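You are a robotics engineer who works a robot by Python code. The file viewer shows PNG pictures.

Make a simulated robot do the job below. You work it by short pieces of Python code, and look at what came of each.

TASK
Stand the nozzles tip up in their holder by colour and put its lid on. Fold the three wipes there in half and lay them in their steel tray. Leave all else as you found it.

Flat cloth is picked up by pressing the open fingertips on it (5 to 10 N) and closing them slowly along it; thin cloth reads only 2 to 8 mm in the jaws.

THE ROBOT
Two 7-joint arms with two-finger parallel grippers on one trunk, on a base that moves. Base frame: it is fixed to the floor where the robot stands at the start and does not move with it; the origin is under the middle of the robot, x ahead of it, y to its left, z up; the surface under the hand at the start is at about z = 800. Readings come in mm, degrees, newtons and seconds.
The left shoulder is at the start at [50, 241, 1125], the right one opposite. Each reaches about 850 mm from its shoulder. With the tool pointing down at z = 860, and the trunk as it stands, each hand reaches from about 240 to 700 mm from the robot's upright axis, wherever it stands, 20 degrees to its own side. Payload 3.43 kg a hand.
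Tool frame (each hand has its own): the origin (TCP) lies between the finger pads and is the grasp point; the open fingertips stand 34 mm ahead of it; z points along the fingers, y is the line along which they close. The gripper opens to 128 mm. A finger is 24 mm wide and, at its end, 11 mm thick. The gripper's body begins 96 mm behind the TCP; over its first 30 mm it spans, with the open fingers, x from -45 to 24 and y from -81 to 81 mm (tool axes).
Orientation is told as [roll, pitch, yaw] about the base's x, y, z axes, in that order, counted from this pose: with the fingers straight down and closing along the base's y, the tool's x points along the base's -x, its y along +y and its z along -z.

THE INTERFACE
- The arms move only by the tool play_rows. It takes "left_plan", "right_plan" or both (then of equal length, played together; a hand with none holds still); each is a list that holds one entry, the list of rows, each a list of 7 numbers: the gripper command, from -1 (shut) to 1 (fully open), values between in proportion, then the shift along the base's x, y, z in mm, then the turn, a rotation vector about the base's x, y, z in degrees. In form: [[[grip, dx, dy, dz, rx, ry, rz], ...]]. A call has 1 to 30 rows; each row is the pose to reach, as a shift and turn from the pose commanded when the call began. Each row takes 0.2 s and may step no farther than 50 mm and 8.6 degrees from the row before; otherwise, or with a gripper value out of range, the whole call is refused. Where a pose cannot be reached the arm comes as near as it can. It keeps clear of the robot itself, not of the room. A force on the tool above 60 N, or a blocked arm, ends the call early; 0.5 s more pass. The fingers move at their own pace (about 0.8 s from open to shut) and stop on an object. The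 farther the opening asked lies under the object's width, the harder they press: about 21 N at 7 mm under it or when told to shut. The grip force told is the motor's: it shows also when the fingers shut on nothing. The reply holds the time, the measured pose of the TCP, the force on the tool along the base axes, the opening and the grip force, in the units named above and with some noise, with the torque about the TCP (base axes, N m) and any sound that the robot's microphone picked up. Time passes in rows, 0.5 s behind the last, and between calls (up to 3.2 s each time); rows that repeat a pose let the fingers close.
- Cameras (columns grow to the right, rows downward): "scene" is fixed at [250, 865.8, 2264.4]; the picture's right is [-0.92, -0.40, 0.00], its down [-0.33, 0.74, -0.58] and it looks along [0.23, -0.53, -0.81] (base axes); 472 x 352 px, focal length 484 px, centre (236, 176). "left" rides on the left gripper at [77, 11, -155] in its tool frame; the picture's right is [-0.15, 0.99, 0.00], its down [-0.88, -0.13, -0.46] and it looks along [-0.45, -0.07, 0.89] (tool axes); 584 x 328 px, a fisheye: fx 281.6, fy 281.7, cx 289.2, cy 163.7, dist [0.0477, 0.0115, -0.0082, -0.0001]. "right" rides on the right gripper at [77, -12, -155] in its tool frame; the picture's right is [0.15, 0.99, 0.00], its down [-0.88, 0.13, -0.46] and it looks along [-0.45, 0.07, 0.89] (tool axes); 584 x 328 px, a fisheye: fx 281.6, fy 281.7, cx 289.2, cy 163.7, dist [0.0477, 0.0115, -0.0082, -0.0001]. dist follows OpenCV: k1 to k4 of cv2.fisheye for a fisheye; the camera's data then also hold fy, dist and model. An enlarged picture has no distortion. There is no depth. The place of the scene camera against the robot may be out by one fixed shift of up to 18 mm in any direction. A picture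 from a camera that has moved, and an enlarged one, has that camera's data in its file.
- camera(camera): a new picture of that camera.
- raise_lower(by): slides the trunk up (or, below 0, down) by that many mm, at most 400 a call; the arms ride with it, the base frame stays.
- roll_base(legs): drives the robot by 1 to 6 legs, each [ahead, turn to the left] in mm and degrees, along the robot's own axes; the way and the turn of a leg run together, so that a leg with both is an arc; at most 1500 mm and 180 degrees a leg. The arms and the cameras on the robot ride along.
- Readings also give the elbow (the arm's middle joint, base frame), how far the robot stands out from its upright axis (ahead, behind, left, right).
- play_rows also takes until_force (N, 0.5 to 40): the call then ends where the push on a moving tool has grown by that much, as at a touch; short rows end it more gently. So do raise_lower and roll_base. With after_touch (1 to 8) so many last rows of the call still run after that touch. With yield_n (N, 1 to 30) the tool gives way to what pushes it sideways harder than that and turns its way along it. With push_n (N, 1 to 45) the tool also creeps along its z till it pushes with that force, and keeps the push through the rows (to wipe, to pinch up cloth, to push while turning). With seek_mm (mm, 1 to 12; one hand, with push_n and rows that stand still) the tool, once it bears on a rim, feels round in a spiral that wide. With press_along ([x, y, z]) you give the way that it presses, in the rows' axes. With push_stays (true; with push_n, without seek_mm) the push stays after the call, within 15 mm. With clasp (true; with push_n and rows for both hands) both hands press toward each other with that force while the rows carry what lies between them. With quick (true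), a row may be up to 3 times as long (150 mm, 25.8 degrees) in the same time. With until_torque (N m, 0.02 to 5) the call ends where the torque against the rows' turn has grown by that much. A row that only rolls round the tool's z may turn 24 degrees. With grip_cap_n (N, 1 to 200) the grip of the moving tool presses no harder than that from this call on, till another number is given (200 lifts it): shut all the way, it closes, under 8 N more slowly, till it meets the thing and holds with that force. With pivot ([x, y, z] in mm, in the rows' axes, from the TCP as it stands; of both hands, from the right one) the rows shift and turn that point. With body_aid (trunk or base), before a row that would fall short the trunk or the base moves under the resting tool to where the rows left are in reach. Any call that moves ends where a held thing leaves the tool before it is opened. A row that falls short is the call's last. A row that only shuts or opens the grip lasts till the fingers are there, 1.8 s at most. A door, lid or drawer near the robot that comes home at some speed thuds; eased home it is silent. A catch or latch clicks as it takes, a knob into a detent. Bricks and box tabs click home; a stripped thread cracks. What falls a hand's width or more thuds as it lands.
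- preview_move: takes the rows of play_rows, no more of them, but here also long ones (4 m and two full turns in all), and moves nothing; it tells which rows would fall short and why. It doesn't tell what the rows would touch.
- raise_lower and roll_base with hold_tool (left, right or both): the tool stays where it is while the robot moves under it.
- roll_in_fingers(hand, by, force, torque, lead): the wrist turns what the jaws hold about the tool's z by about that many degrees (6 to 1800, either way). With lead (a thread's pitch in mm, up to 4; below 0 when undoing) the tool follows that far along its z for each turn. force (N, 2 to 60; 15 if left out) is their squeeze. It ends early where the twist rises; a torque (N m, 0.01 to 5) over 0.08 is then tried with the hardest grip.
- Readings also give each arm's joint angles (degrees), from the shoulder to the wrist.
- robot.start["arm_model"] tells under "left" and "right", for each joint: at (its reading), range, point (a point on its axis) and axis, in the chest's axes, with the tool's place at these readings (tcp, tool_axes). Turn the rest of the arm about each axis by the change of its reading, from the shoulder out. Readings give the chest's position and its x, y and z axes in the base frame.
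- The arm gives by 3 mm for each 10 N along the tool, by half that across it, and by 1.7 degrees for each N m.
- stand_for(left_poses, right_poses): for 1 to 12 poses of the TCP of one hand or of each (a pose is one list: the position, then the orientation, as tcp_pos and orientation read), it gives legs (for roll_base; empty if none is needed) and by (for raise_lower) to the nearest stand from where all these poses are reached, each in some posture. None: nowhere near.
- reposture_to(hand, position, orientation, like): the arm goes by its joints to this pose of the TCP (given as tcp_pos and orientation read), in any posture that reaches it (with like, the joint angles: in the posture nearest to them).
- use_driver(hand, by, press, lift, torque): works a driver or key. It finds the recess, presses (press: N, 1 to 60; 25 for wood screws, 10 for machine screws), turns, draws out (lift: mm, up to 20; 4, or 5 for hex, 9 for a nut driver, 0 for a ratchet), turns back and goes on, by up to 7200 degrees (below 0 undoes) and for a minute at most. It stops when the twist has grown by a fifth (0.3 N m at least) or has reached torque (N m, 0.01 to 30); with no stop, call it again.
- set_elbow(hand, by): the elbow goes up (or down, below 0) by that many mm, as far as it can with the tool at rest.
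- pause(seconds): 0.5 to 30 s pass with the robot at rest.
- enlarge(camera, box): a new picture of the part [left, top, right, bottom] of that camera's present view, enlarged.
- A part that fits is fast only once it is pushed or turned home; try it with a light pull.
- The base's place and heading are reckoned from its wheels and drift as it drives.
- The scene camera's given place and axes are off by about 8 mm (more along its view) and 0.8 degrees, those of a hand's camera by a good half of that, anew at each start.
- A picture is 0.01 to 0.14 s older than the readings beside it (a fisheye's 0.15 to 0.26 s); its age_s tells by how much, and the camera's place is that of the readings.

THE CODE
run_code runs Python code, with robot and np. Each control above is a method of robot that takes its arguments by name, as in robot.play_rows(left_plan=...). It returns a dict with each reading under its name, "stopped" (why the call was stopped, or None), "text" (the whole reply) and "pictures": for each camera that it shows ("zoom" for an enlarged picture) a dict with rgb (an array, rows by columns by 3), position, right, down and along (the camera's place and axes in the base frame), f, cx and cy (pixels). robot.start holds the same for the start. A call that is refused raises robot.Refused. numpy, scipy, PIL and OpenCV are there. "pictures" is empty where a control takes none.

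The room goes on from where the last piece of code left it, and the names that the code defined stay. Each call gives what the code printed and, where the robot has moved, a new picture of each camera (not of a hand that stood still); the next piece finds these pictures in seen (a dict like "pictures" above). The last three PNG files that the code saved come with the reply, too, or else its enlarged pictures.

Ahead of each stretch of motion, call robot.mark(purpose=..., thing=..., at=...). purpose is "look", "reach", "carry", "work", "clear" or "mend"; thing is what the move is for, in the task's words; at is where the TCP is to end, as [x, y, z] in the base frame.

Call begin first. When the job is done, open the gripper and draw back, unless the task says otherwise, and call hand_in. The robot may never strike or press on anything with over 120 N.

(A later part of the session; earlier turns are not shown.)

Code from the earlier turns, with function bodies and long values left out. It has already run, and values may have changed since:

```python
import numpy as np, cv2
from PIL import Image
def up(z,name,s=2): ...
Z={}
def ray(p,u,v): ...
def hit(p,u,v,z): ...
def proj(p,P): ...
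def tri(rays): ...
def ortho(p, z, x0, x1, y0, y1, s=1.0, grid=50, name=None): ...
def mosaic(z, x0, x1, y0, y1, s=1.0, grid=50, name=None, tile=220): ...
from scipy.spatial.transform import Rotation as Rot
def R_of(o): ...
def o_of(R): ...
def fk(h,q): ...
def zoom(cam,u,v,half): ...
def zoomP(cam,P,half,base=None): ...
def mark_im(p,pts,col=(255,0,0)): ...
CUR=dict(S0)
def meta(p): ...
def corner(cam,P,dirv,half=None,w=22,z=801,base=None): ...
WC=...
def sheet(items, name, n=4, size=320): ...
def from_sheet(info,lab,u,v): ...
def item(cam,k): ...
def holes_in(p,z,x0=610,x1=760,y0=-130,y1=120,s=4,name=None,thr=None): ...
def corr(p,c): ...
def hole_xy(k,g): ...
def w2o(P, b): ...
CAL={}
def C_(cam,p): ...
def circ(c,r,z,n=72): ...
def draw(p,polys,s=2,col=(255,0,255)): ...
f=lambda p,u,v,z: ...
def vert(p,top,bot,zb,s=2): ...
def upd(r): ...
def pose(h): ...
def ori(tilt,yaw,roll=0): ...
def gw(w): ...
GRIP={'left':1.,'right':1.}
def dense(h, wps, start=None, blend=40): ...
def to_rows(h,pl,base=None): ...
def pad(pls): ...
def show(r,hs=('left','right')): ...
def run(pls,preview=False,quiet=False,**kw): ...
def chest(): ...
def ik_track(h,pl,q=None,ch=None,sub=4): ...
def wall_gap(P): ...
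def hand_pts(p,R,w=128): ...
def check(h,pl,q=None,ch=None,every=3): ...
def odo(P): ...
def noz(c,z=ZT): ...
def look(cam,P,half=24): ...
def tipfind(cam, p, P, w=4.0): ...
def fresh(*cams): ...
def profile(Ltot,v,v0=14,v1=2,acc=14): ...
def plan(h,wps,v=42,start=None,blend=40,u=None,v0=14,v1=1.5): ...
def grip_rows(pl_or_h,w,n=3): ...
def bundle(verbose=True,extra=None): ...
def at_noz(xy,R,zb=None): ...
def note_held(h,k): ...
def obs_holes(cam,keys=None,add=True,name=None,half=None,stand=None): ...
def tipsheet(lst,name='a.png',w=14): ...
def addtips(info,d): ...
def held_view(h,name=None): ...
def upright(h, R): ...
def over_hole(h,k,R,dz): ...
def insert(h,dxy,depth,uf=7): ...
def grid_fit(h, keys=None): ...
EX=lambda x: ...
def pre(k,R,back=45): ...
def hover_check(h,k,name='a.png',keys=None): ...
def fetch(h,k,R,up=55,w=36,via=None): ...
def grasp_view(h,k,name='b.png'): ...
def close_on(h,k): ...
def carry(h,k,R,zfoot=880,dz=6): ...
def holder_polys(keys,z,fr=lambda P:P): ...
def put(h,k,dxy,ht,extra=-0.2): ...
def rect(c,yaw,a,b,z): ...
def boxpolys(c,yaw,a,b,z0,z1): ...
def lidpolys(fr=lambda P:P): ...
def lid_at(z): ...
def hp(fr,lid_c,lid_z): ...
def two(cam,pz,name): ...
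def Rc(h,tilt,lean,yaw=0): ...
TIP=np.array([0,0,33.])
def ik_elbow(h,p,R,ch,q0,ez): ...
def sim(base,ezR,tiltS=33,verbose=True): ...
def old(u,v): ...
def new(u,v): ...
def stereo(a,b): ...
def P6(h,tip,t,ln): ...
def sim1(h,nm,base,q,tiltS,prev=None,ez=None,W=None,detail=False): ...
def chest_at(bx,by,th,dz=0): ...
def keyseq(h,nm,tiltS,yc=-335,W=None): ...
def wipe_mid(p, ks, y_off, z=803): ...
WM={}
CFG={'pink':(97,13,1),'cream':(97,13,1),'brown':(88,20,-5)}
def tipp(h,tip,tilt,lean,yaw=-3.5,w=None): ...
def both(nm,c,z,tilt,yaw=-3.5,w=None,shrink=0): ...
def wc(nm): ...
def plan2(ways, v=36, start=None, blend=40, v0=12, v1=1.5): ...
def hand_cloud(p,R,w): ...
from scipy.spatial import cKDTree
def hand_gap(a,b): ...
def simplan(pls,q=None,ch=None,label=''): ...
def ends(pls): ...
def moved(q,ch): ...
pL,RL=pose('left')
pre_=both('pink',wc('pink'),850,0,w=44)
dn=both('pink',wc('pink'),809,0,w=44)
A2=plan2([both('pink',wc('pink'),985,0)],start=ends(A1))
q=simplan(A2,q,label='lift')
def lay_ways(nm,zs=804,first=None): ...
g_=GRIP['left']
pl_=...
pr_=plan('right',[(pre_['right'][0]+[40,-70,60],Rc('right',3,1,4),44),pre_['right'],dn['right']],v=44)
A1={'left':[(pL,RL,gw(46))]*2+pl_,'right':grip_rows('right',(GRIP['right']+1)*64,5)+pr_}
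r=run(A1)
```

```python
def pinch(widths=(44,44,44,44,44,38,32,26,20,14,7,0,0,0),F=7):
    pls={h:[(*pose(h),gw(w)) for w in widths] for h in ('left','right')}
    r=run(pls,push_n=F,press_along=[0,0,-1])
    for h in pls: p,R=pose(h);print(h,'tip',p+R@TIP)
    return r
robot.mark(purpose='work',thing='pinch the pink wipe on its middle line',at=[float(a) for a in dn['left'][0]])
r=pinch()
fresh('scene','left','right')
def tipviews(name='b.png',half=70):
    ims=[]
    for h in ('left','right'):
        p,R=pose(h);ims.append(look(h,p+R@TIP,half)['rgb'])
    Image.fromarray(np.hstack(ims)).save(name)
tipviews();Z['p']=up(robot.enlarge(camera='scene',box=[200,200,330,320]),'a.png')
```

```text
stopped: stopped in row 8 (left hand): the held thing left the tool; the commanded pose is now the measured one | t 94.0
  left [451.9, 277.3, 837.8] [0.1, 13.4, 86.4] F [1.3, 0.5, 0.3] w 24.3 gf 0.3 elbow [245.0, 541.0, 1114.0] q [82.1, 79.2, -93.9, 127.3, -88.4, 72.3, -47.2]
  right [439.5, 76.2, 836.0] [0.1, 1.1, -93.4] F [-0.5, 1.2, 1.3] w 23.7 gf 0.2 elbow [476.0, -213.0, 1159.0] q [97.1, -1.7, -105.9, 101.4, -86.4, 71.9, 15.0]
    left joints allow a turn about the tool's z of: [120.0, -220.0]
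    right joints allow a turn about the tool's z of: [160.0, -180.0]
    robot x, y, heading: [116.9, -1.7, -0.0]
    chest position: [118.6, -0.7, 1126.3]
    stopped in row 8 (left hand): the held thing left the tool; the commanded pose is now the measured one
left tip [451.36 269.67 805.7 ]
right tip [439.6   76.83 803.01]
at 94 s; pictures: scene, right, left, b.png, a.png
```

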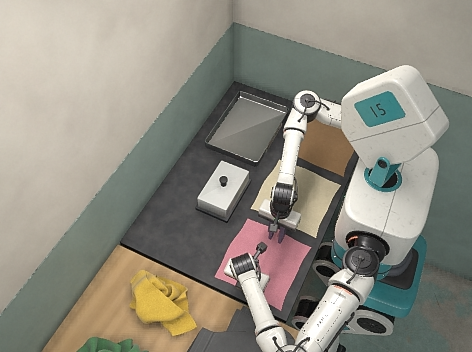

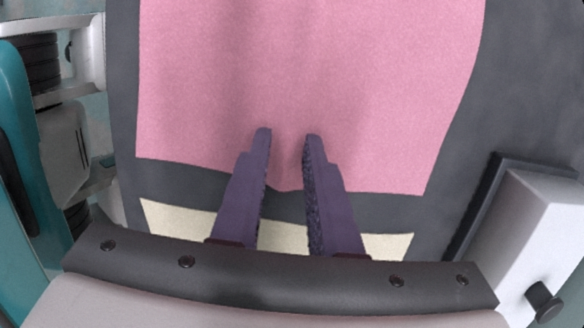

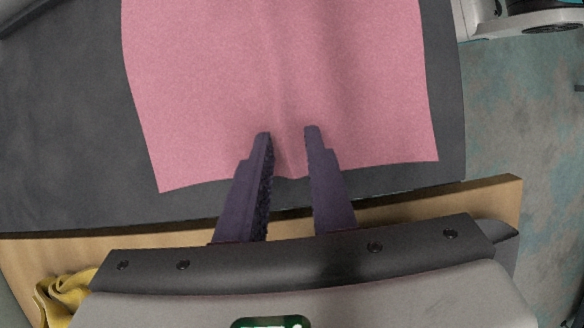

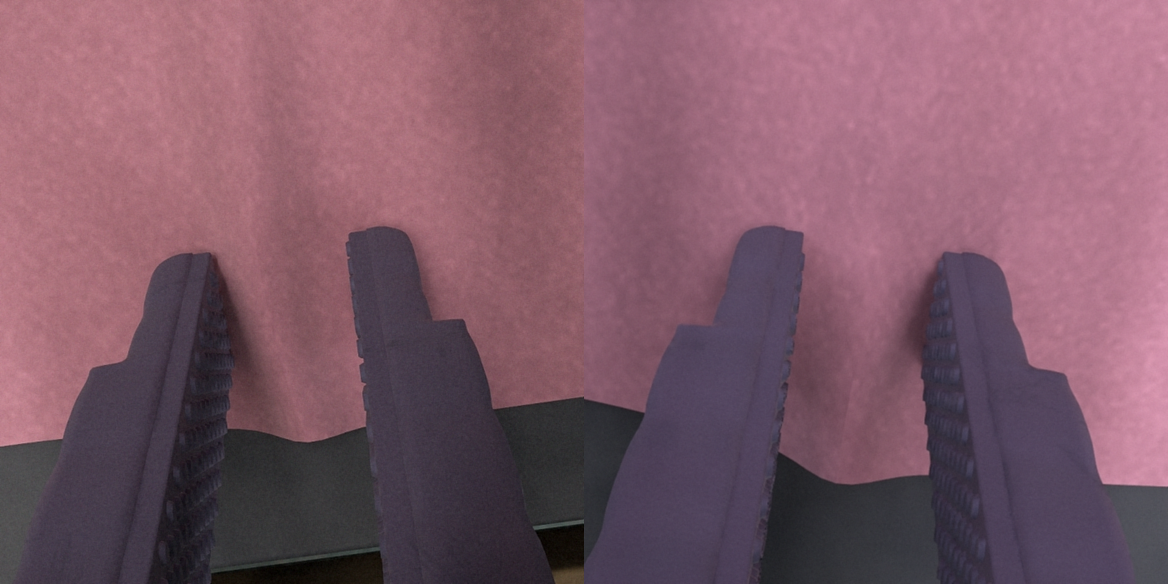

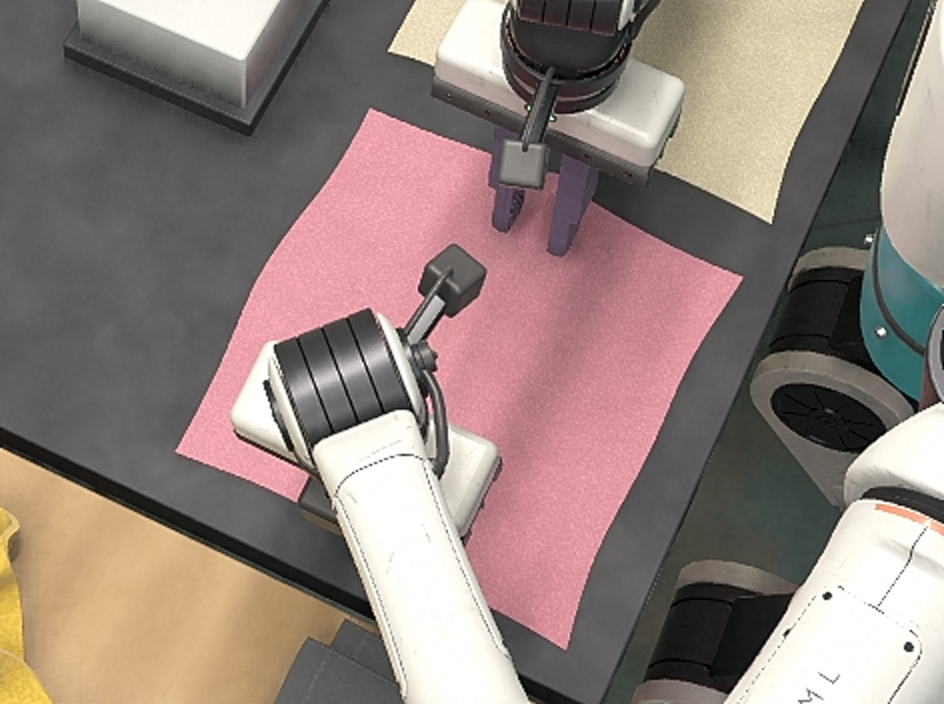

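```python
r=pinch(widths=(24,24,24,24,16,8,0,0,0))
fresh('scene','left','right');tipviews();Z['p']=up(robot.enlarge(camera='scene',box=[200,200,330,320]),'a.png')
```

```text
stopped: stopped in row 6 (right hand): the held thing left the tool; the commanded pose is now the measured one | t 101.0
  left [452.4, 276.9, 837.8] [0.0, 13.3, 86.4] F [1.1, 1.7, 0.6] w 5.1 gf 0.5 elbow [246.0, 541.0, 1114.0] q [81.9, 79.1, -93.8, 127.2, -88.6, 72.4, -47.0]
  right [441.4, 77.3, 836.0] [0.5, 1.3, -93.6] F [-1.4, -0.3, 1.7] w 5.8 gf 0.4 elbow [476.0, -213.0, 1159.0] q [97.1, -1.7, -106.0, 101.3, -86.9, 71.7, 15.3]
    left joints allow a turn about the tool's z of: [120.0, -220.0]
    right joints allow a turn about the tool's z of: [160.0, -180.0]
    robot x, y, heading: [116.8, -1.7, -0.0]
    chest position: [118.5, -0.7, 1126.2]
    stopped in row 6 (right hand): the held thing left the tool; the commanded pose is now the measured one
left tip [451.92 269.32 805.69]
right tip [441.73  78.03 803.01]
at 101 s; pictures: scene, right, left, b.png, a.png
```

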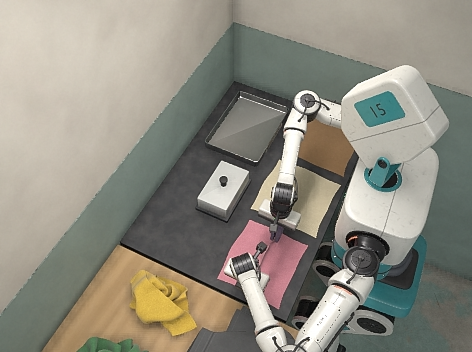

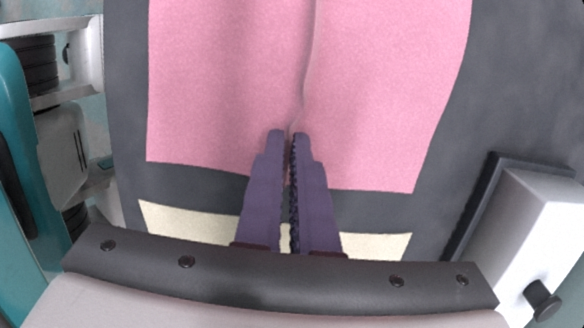

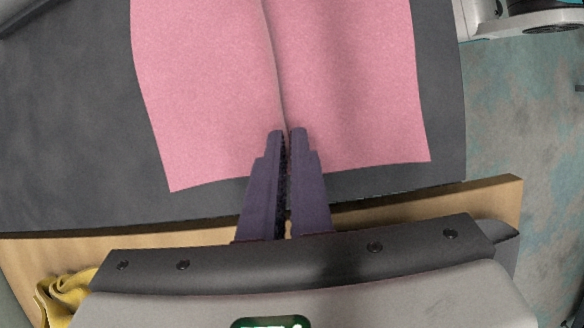

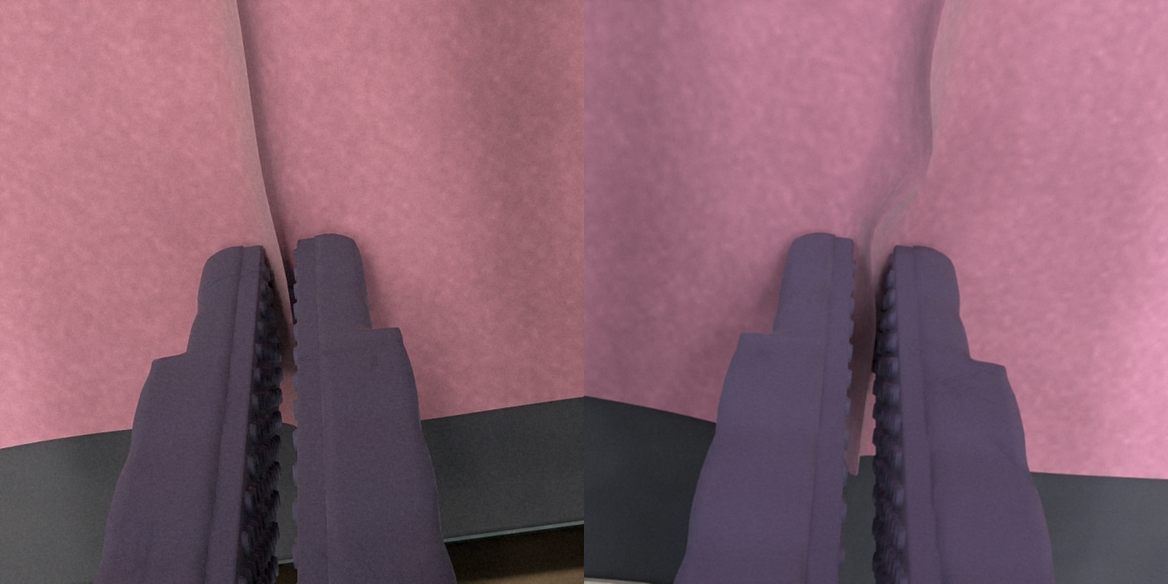

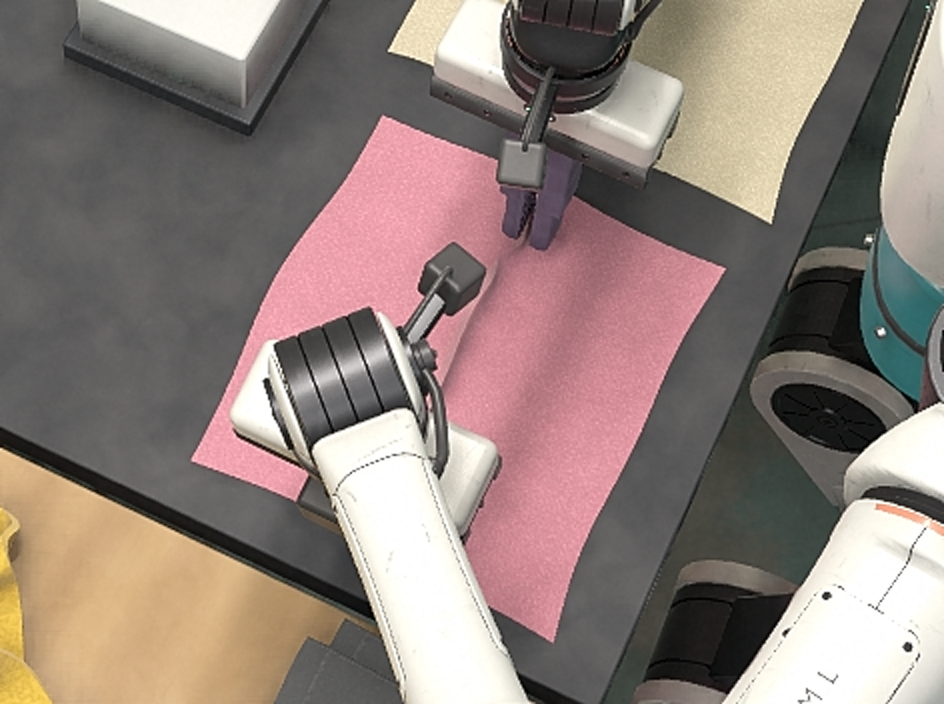

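```python
r=run({h:grip_rows(h,0,2) for h in ('left','right')})
up_={h:(pose(h)[0]+[0,0,170],pose(h)[1],None) for h in ('left','right')}
robot.mark(purpose='carry',thing='pink wipe, folded, to the steel tray',at=[675,-240,850])
if r['stopped'] is None:
    r=run(plan2([up_],v=22,v0=5,v1=3))
fresh('scene','left','right');tipviews(half=120);Z['p']=up(robot.enlarge(camera='scene',box=[200,170,340,300]),'a.png')
```

```text
stopped: None | t 102.0
  left [452.5, 276.9, 837.5] [0.0, 13.3, 86.4] F [1.2, 1.9, 1.9] w 2.6 gf 21.2 elbow [246.0, 541.0, 1114.0] q [81.9, 79.1, -93.8, 127.3, -88.7, 72.3, -47.0]
  right [441.3, 77.3, 836.2] [0.5, 1.3, -93.5] F [-1.2, 0.5, 0.2] w 2.6 gf 21.0 elbow [476.0, -213.0, 1159.0] q [97.1, -1.7, -106.0, 101.4, -86.9, 71.7, 15.3]
    left joints allow a turn about the tool's z of: [120.0, -220.0]
    right joints allow a turn about the tool's z of: [160.0, -180.0]
    robot x, y, heading: [116.8, -1.7, -0.0]
    chest position: [118.7, -0.7, 1126.5]
stopped: None | t 104.5
  left [452.3, 277.3, 1007.3] [0.0, 13.2, 86.3] F [1.9, -0.4, 0.9] w 2.6 gf 21.0 elbow [258.0, 538.0, 1144.1] q [98.0, 76.6, -75.6, 124.3, -66.4, 97.3, -41.7]
  right [440.8, 77.3, 1006.1] [0.5, 1.4, -93.6] F [0.0, 0.0, -0.1] w 2.6 gf 20.8 elbow [458.0, -228.0, 1240.0] q [111.4, 1.2, -88.3, 98.3, -69.3, 87.7, 10.8]
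    left joints allow a turn about the tool's z of: [130.0, -210.0]
    right joints allow a turn about the tool's z of: [190.0, -180.0]
    robot x, y, heading: [116.8, -1.7, -0.0]
    chest position: [118.7, -0.6, 1126.5]
at 106 s; pictures: scene, right, left, b.png, a.png
```

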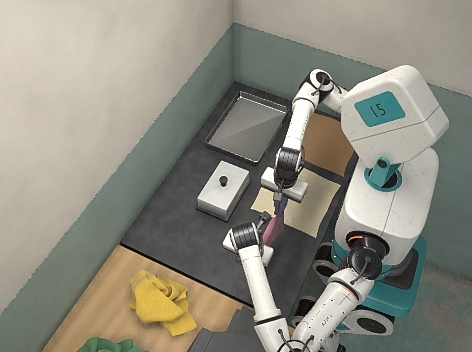

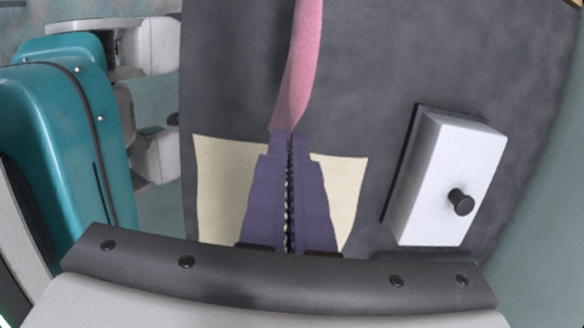

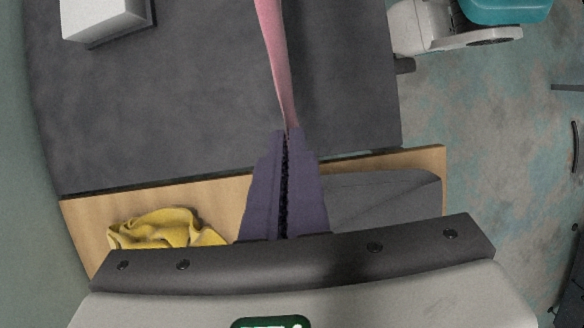

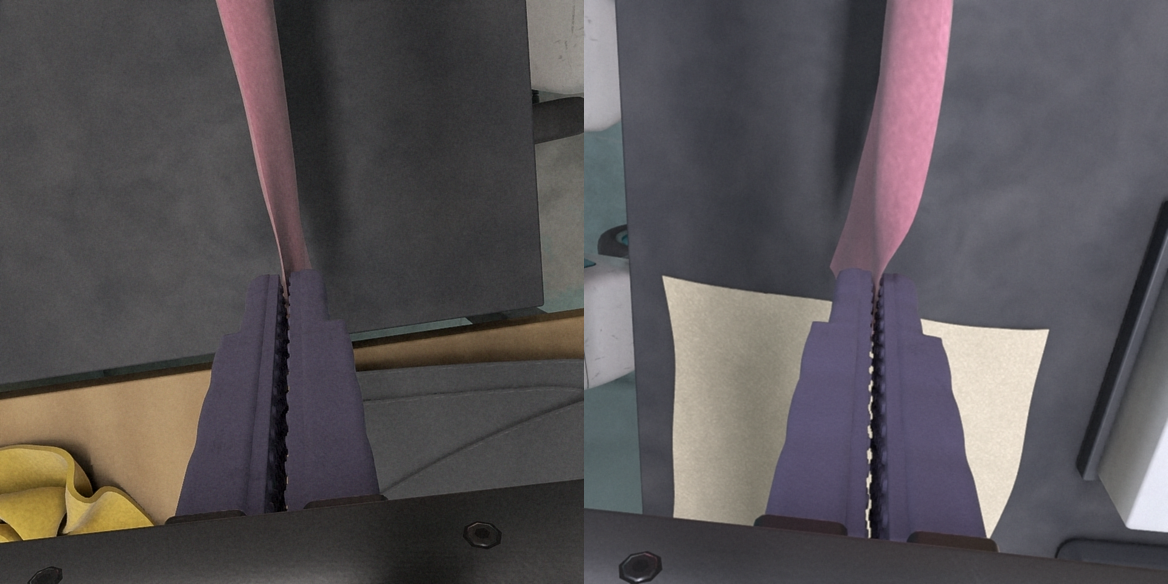

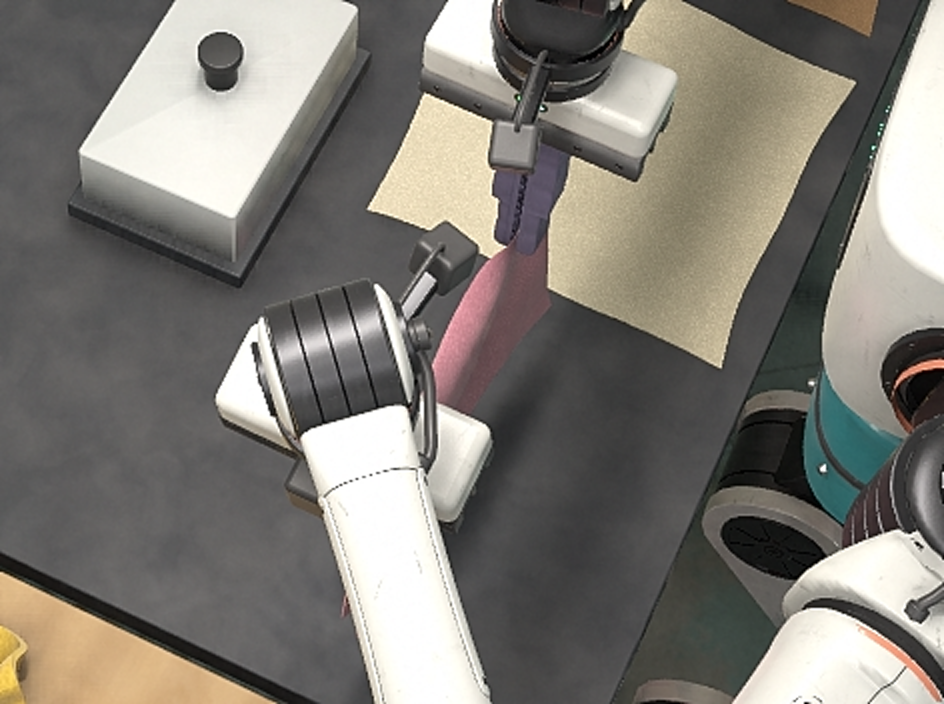

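```python
ortho(C_('left',CUR['left']),0,-1400,700,-300,1900,.5,grid=200,name='a.png')
pz=robot.enlarge(camera='left',box=[380,0,584,328])['pictures']['zoom']
Image.fromarray(draw(pz,[],2)).save('b.png')
ortho(C_('right',CUR['right']),0,-1400,700,-1200,1000,.5,grid=200,name='c.png');
```

```text
at 106 s; pictures: a.png, b.png, c.png
```

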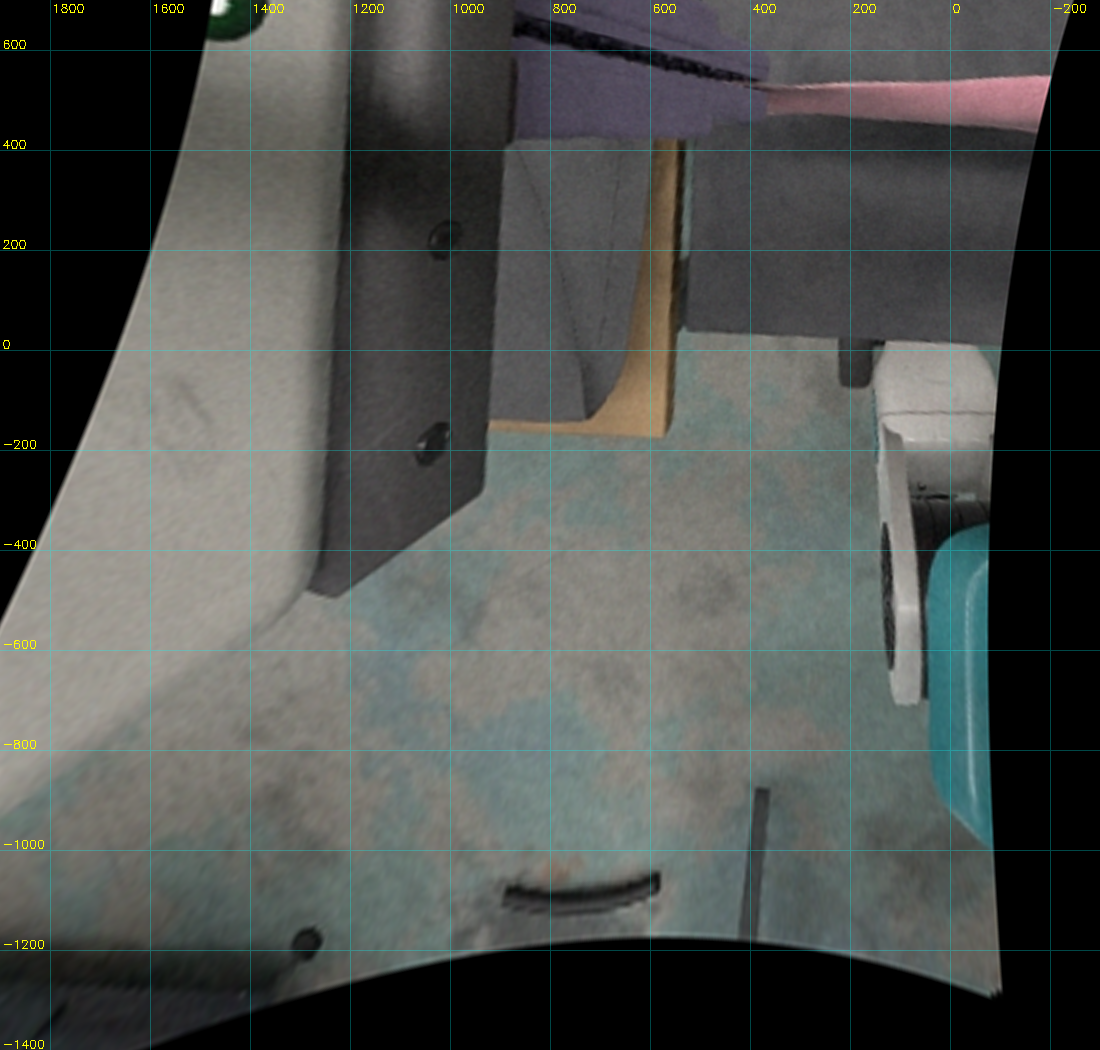

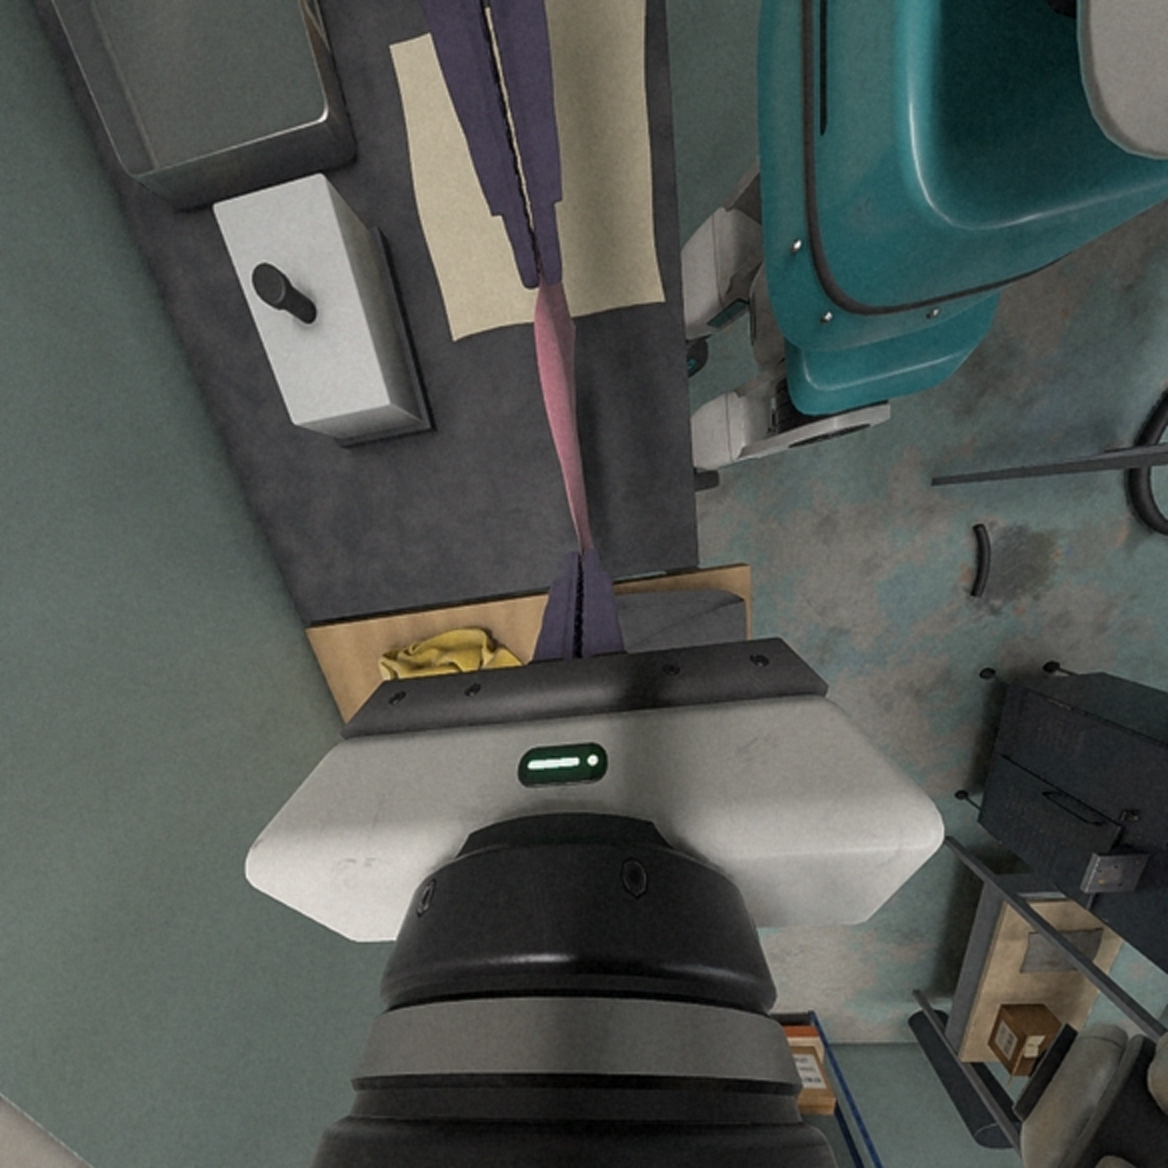

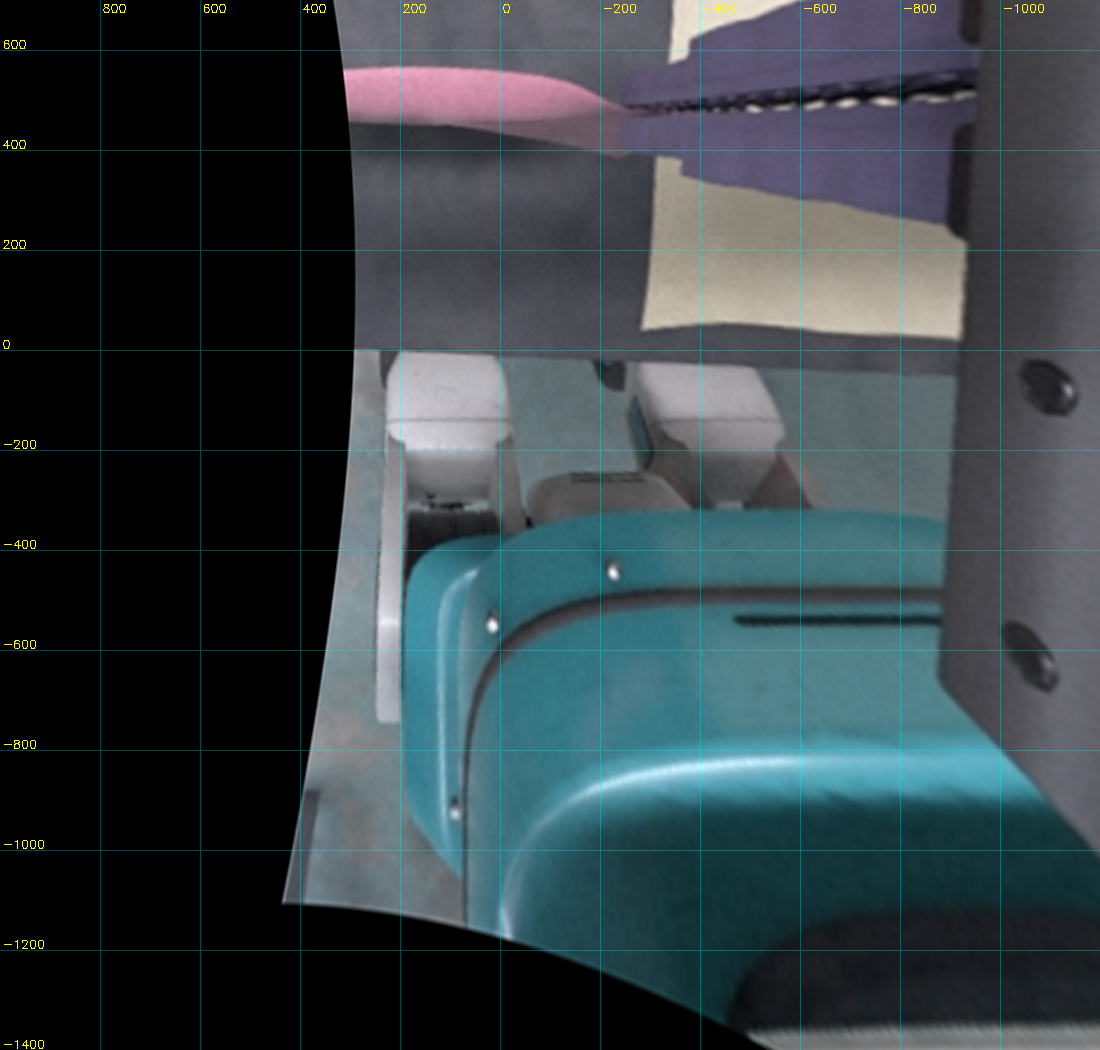

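```python
r=upd(robot.roll_base(legs=[[-6,-27]]));show(r);print(r['chest axes'],r['stands out'])
fresh('scene','left','right')
Z['p']=up(robot.enlarge(camera='scene',box=[190,110,370,290]),'a.png')
```

```text
stopped: None | t 107.5
  left [536.4, 94.6, 1006.8] [0.0, 13.2, 59.1] F [0.9, -0.8, 0.0] w 2.6 gf 20.9 elbow [483.0, 415.0, 1144.0] q [97.9, 76.6, -75.6, 124.3, -66.4, 97.2, -41.6]
  right [435.2, -77.9, 1005.6] [0.5, 1.3, -120.8] F [-0.1, 0.7, 1.8] w 2.2 gf 21.0 elbow [310.0, -357.0, 1240.0] q [111.3, 1.1, -88.4, 98.1, -69.4, 87.8, 10.6]
    robot x, y, heading: [113.2, -0.5, -27.1]
    chest position: [112.4, 0.5, 1126.5]
[[0.8888, -0.4584, 0.0], [0.4584, 0.8888, 0.0002], [-0.0001, -0.0002, 1.0]] [400.0, 280.0, 600.0, 290.0]
at 109 s; pictures: scene, right, left, a.png
```

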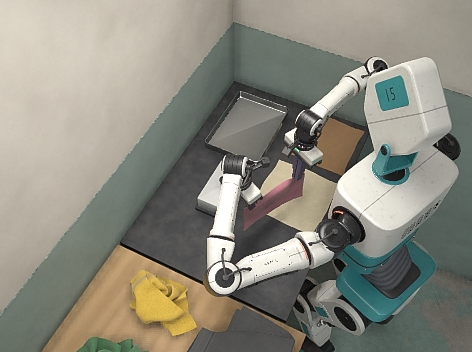

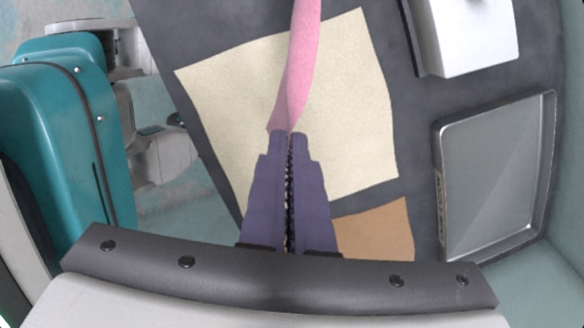

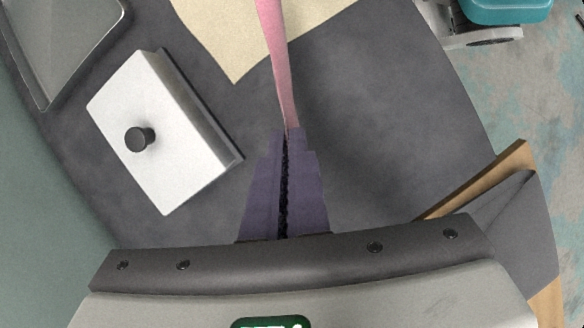

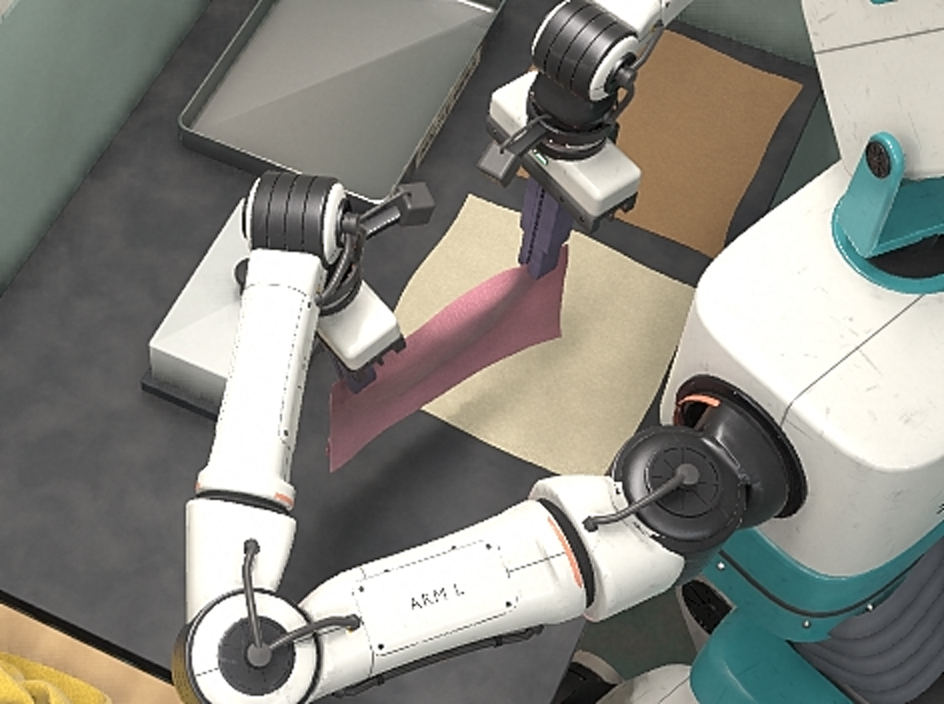

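```python
def drift(lst):
    A=[];B=[]
    for cam,k in lst:
        P=odo2(CAL['P'][k]);base=C_(cam,CUR[cam]);u,v=proj(base,P)[0]
        if not(8<u<576 and 8<v<320): continue
        p=look(cam,P,30);q=C_(cam,p);w=14;s=5
        im=ortho(q,803,P[0]-w,P[0]+w,P[1]-w,P[1]+w,s,0);g=cv2.GaussianBlur(im[:,:,0],(5,5),0)
        t,m=cv2.threshold(g,0,255,cv2.THRESH_BINARY+cv2.THRESH_OTSU);n,lab=cv2.connectedComponents(m)
        dv=WC[k][2:];kk=lab[-8 if dv[0]>0 else 8,-8 if dv[1]>0 else 8]
        rr,cc=np.nonzero(lab==kk);X=P[0]+w-(rr+.5)/s;Y=P[1]+w-(cc+.5)/s;i=np.argmax(X*dv[0]+Y*dv[1])
        d=np.array([X[i],Y[i]])-CAL['P'][k][:2];print(cam,k,d.round(1));A.append(d)
    return A
DR=np.zeros(2)
def odo2(P): return np.array([P[0]+DR[0],P[1]+DR[1],P[2]])
drift([('right','cFL'),('right','cFR'),('right','cNL'),('right','bFL'),('left','cFL')])
tl=pose('left')[0]+pose('left')[1]@TIP;tr_=pose('right')[0]+pose('right')[1]@TIP
print(tl,tr_,np.linalg.norm(tl-tr_))
ps_=C_('scene',Z['p']);u=(tl-tr_)/np.linalg.norm(tl-tr_);n=np.array([u[1],-u[0],0]);mid=(tl+tr_)/2
for uv in [(331,385),(331,470),(568,246),(561,337),(440,392),(450,305)]:
    o,d=ray(ps_,uv[0]/2,uv[1]/2);t=((mid-o)@n)/(d@n);X=o+t*d;print(uv,'along %.0f'%((X-mid)@u),'dz %.0f'%(X-mid)[2])
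```

```text
right cFR [-3.5 -3.9]
right cNL [-1.5 -2.5]
right bFL [-3.9 -4.1]
left cFL [ 1.3 -3.7]
[532.53  88.13 974.67] [435.83 -77.4  972.61] 191.72374303202088
(331, 385) along 123 dz 6
(331, 470) along 118 dz -135
(568, 246) along -130 dz -7
(561, 337) along -148 dz -162
(440, 392) along -1 dz -120
(450, 305) along 1 dz 16
at 109 s; pictures: 419_zoom.png, 420_zoom.png, 421_zoom.png
```

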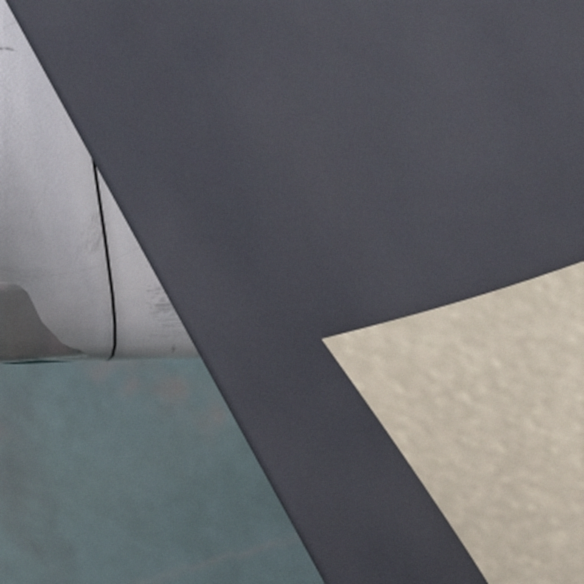

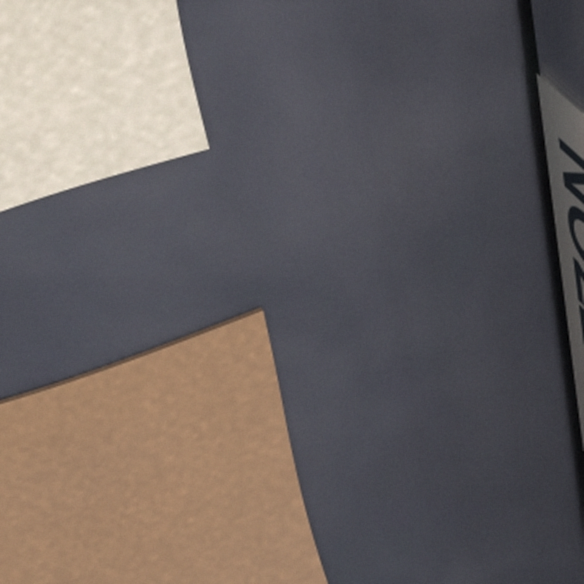

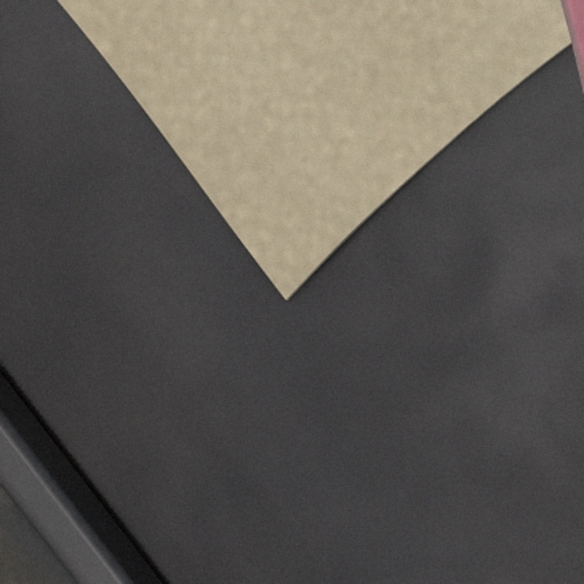

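```python
DR=np.array([-3.,-4.])
def FR(yaw,tilt): return (Rot.from_euler('z',yaw,degrees=True)*Rot.from_euler('y',-tilt,degrees=True)).as_matrix()
CF={}
def grab_frame(tilt=0.):
    T={h:pose(h)[0]+pose(h)[1]@TIP for h in ('left','right')};c=(T['left']+T['right'])/2;u=T['left']-T['right']
    yaw=np.degrees(np.arctan2(-u[0],u[1]));R=FR(yaw,tilt)
    CF['rel']={h:(R.T@(pose(h)[0]-c),R.T@pose(h)[1]) for h in T};CF['now']=np.array([*c,yaw,tilt]);print('frame',CF['now'])
def frame_plan(ways,v=34,blend=60,v0=8,v1=2,start=None,w=None):
    W=np.array([CF['now'] if start is None else start]+[list(a) for a in ways],float)
    sc_=np.array([1,1,1,4.,4.]);L=np.linalg.norm(np.diff(W,axis=0)*sc_,axis=1);S=np.concatenate([[0],np.cumsum(L)])
    s=profile(S[-1],v,v0,v1,acc=9)*S[-1]
    lin=lambda s_:np.stack([np.interp(s_,S,W[:,k]) for k in range(5)],-1)
    X=lin(s)
    for i in range(1,len(W)-1):
        b=min(blend,L[i-1]*.5,L[i]*.5);m=(s>S[i]-b)&(s<S[i]+b);t=((s[m]-S[i]+b)/(2*b))[:,None]
        X[m]=(1-t)**2*lin(S[i]-b)+2*t*(1-t)*W[i]+t**2*lin(S[i]+b)
    pls={h:[(x[:3]+FR(*x[3:])@CF['rel'][h][0],FR(*x[3:])@CF['rel'][h][1],GRIP[h] if w is None else gw(w)) for x in X] for h in ('left','right')}
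    return pls,X
def trayy(x): return -339.5-0.045*(x-722)+DR[1]
grab_frame()
B1,X1=frame_plan([(585,-200,1005,-17,14),(735,trayy(735)+25,985,-5,30),(780,trayy(780),935,-2.6,38)])
q=simplan(B1,label='carry')
B2,X2=frame_plan([(778,trayy(778),912,-2.6,37),(672,trayy(672),819,-2.6,22)],v=16,blend=10,start=X1[-1],v0=6)
simplan(B2,q,label='lay');run(B1,preview=True);
```

```text
frame [484.18   5.36 973.64 -30.29   0.  ]
carry left 20 rows err 0.2 elbow gap 614 (row 19) end [ 567.  113. 1148.] hand gap 264 qmin [  94.   16.  -94.   72. -121.   70.  -41.] qmax [101.  76. -76. 124. -67.  97.  -8.]
carry right 20 rows err 0.3 elbow gap 37 (row 9) end [ 311. -399. 1133.] hand gap 73 qmin [ 91.   2. -92.  31. -91.  54. -92.] qmax [111.  22. -87.  98. -70.  90.   9.]
    hands apart 38
lay left 14 rows err 0.2 elbow gap 614 (row 1) end [ 568.  119. 1098.] hand gap 264 qmin [  85.   16.  -94.   72. -122.   69.   -8.] qmax [  94.   17.  -94.   81. -116.   70.    1.]
lay right 14 rows err 0.3 elbow gap 34 (row 13) end [ 267. -454. 1103.] hand gap 73 qmin [ 86.   8. -94.  31. -92.  53. -93.] qmax [ 91.  21. -87.  55. -89.  61. -79.]
    hands apart 38
20 rows: every row is in reach
at 109 s; pictures: scene
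```

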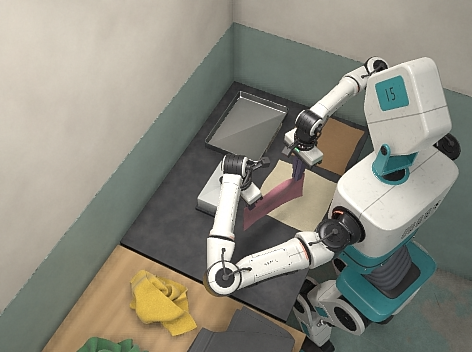

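```python
r=run(B1);CF['now']=X1[-1];print(r['stands out'])
fresh('scene','left','right')
Z['t']=up(robot.enlarge(camera='scene',box=[196,76,306,170]),'a.png');tipviews(half=150)
```

```text
stopped: None | t 112.9
  left [764.3, -242.6, 960.7] [-38.8, 10.1, 78.8] F [0.4, -0.1, 3.2] w 2.6 gf 20.9 elbow [567.0, 113.0, 1144.0] q [93.5, 16.2, -92.8, 71.7, -122.1, 70.3, -8.3]
  right [755.3, -442.0, 960.1] [38.4, 1.4, -92.3] F [-1.5, -0.2, 0.6] w 2.6 gf 20.9 elbow [311.0, -399.0, 1133.0] q [91.0, 7.8, -86.8, 31.0, -89.6, 54.2, -92.3]
    left joints allow a turn about the tool's z of: [170.0, -200.0]
    right joints allow a turn about the tool's z of: [260.0, -80.0]
    robot x, y, heading: [113.2, -0.5, -27.1]
    chest position: [112.5, 0.6, 1126.3]
[810.0, 280.0, 370.0, 320.0]
at 114 s; pictures: scene, right, left, a.png, b.png
```

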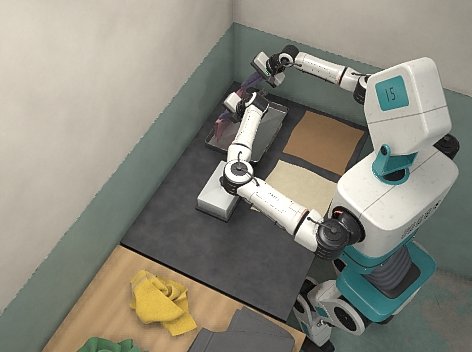

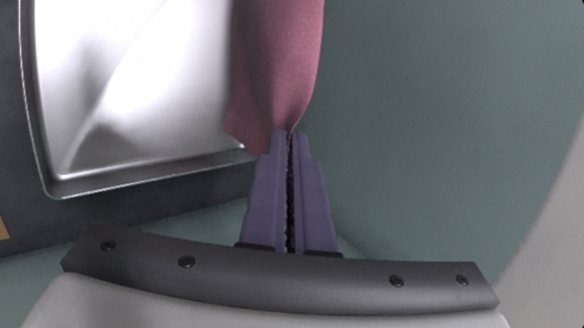

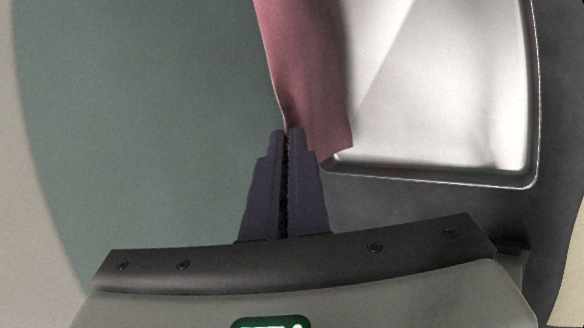

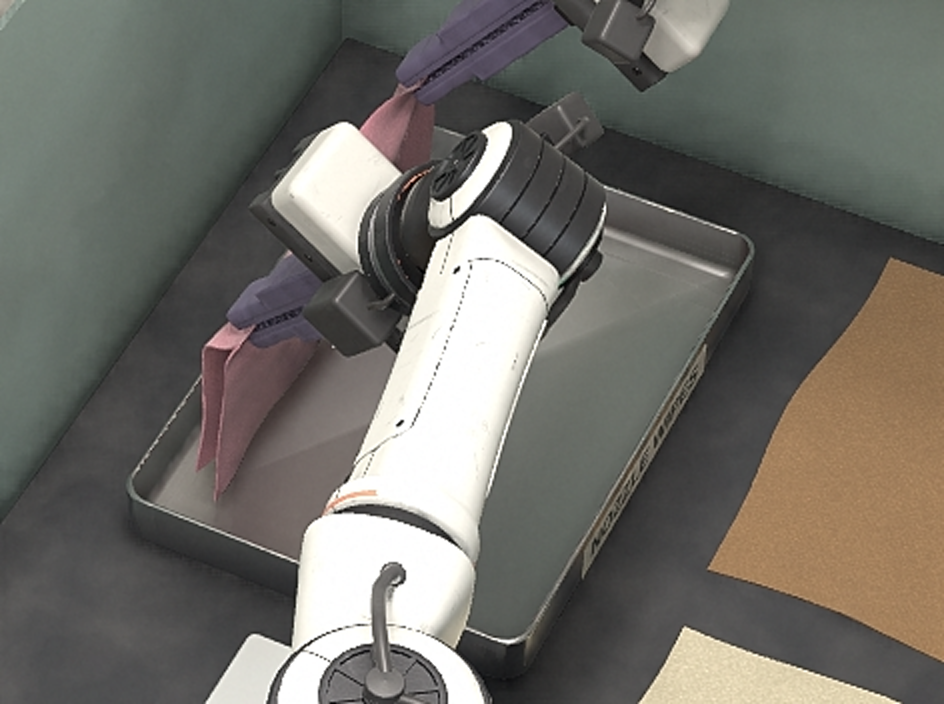

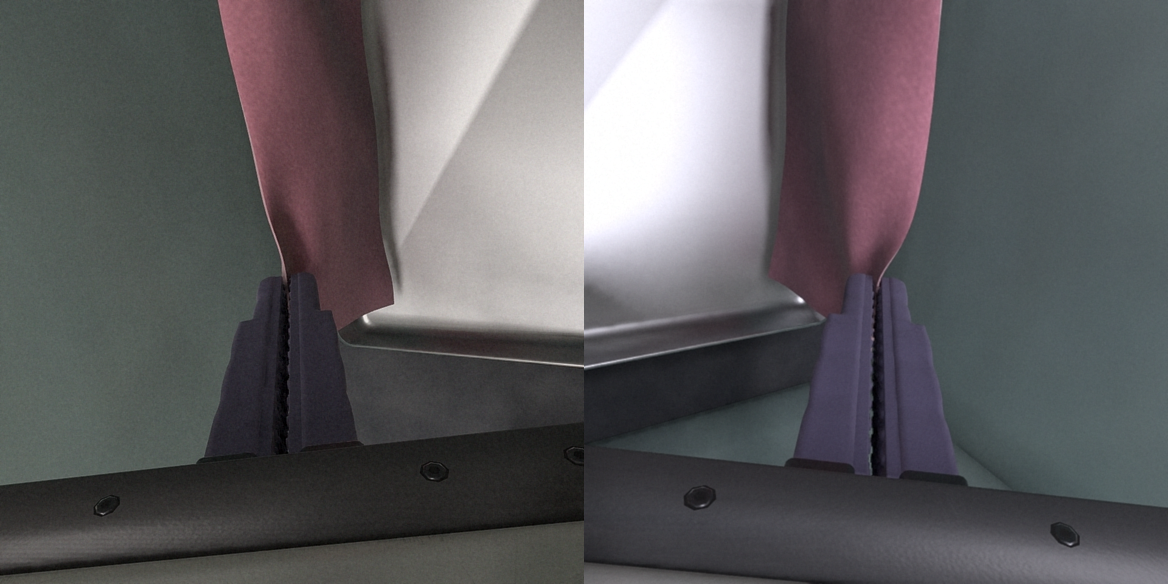

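```python
pt=C_('scene',Z['t'])
ql=C_('left',look('left',pose('left')[0]+pose('left')[1]@TIP,150));qr=C_('right',look('right',pose('right')[0]+pose('right')[1]@TIP,150))
o1,d1=ray(pt,216/2,501/2);o2,d2=ray(ql,393.5,303)
print('near layer left corner',tri([(o1,d1),(o2-[*DR,0],d2)]))
print('far layer left corner',[hit(pt,197/2,470/2,z) for z in (810,820,830)])
print('right corner',[hit(qr,770-584,275,z)-[*DR,0] for z in (810,820,830)])
print('tray floor',[hit(pt,*np.array(uv)/2,803) for uv in ((150,502),(395,170),(722,285),(505,655))])
```

```text
near layer left corner (array([ 798.26, -217.01,  818.49]), [np.float64(1.4605534311877117), np.float64(1.4605534311877746)])
far layer left corner [array([ 817.99, -237.74,  810.  ]), array([ 814.11, -230.17,  820.  ]), array([ 810.22, -222.61,  830.  ])]
right corner [array([ 787.08, -471.57,  810.  ]), array([ 782.16, -467.26,  820.  ]), array([ 777.25, -462.95,  830.  ])]
tray floor [array([ 833.89, -213.14,  803.  ]), array([ 812.79, -488.89,  803.  ]), array([ 613.35, -481.  ,  803.  ]), array([ 625.26, -195.23,  803.  ])]
at 114 s; pictures: 432_zoom.png, 433_zoom.png
```

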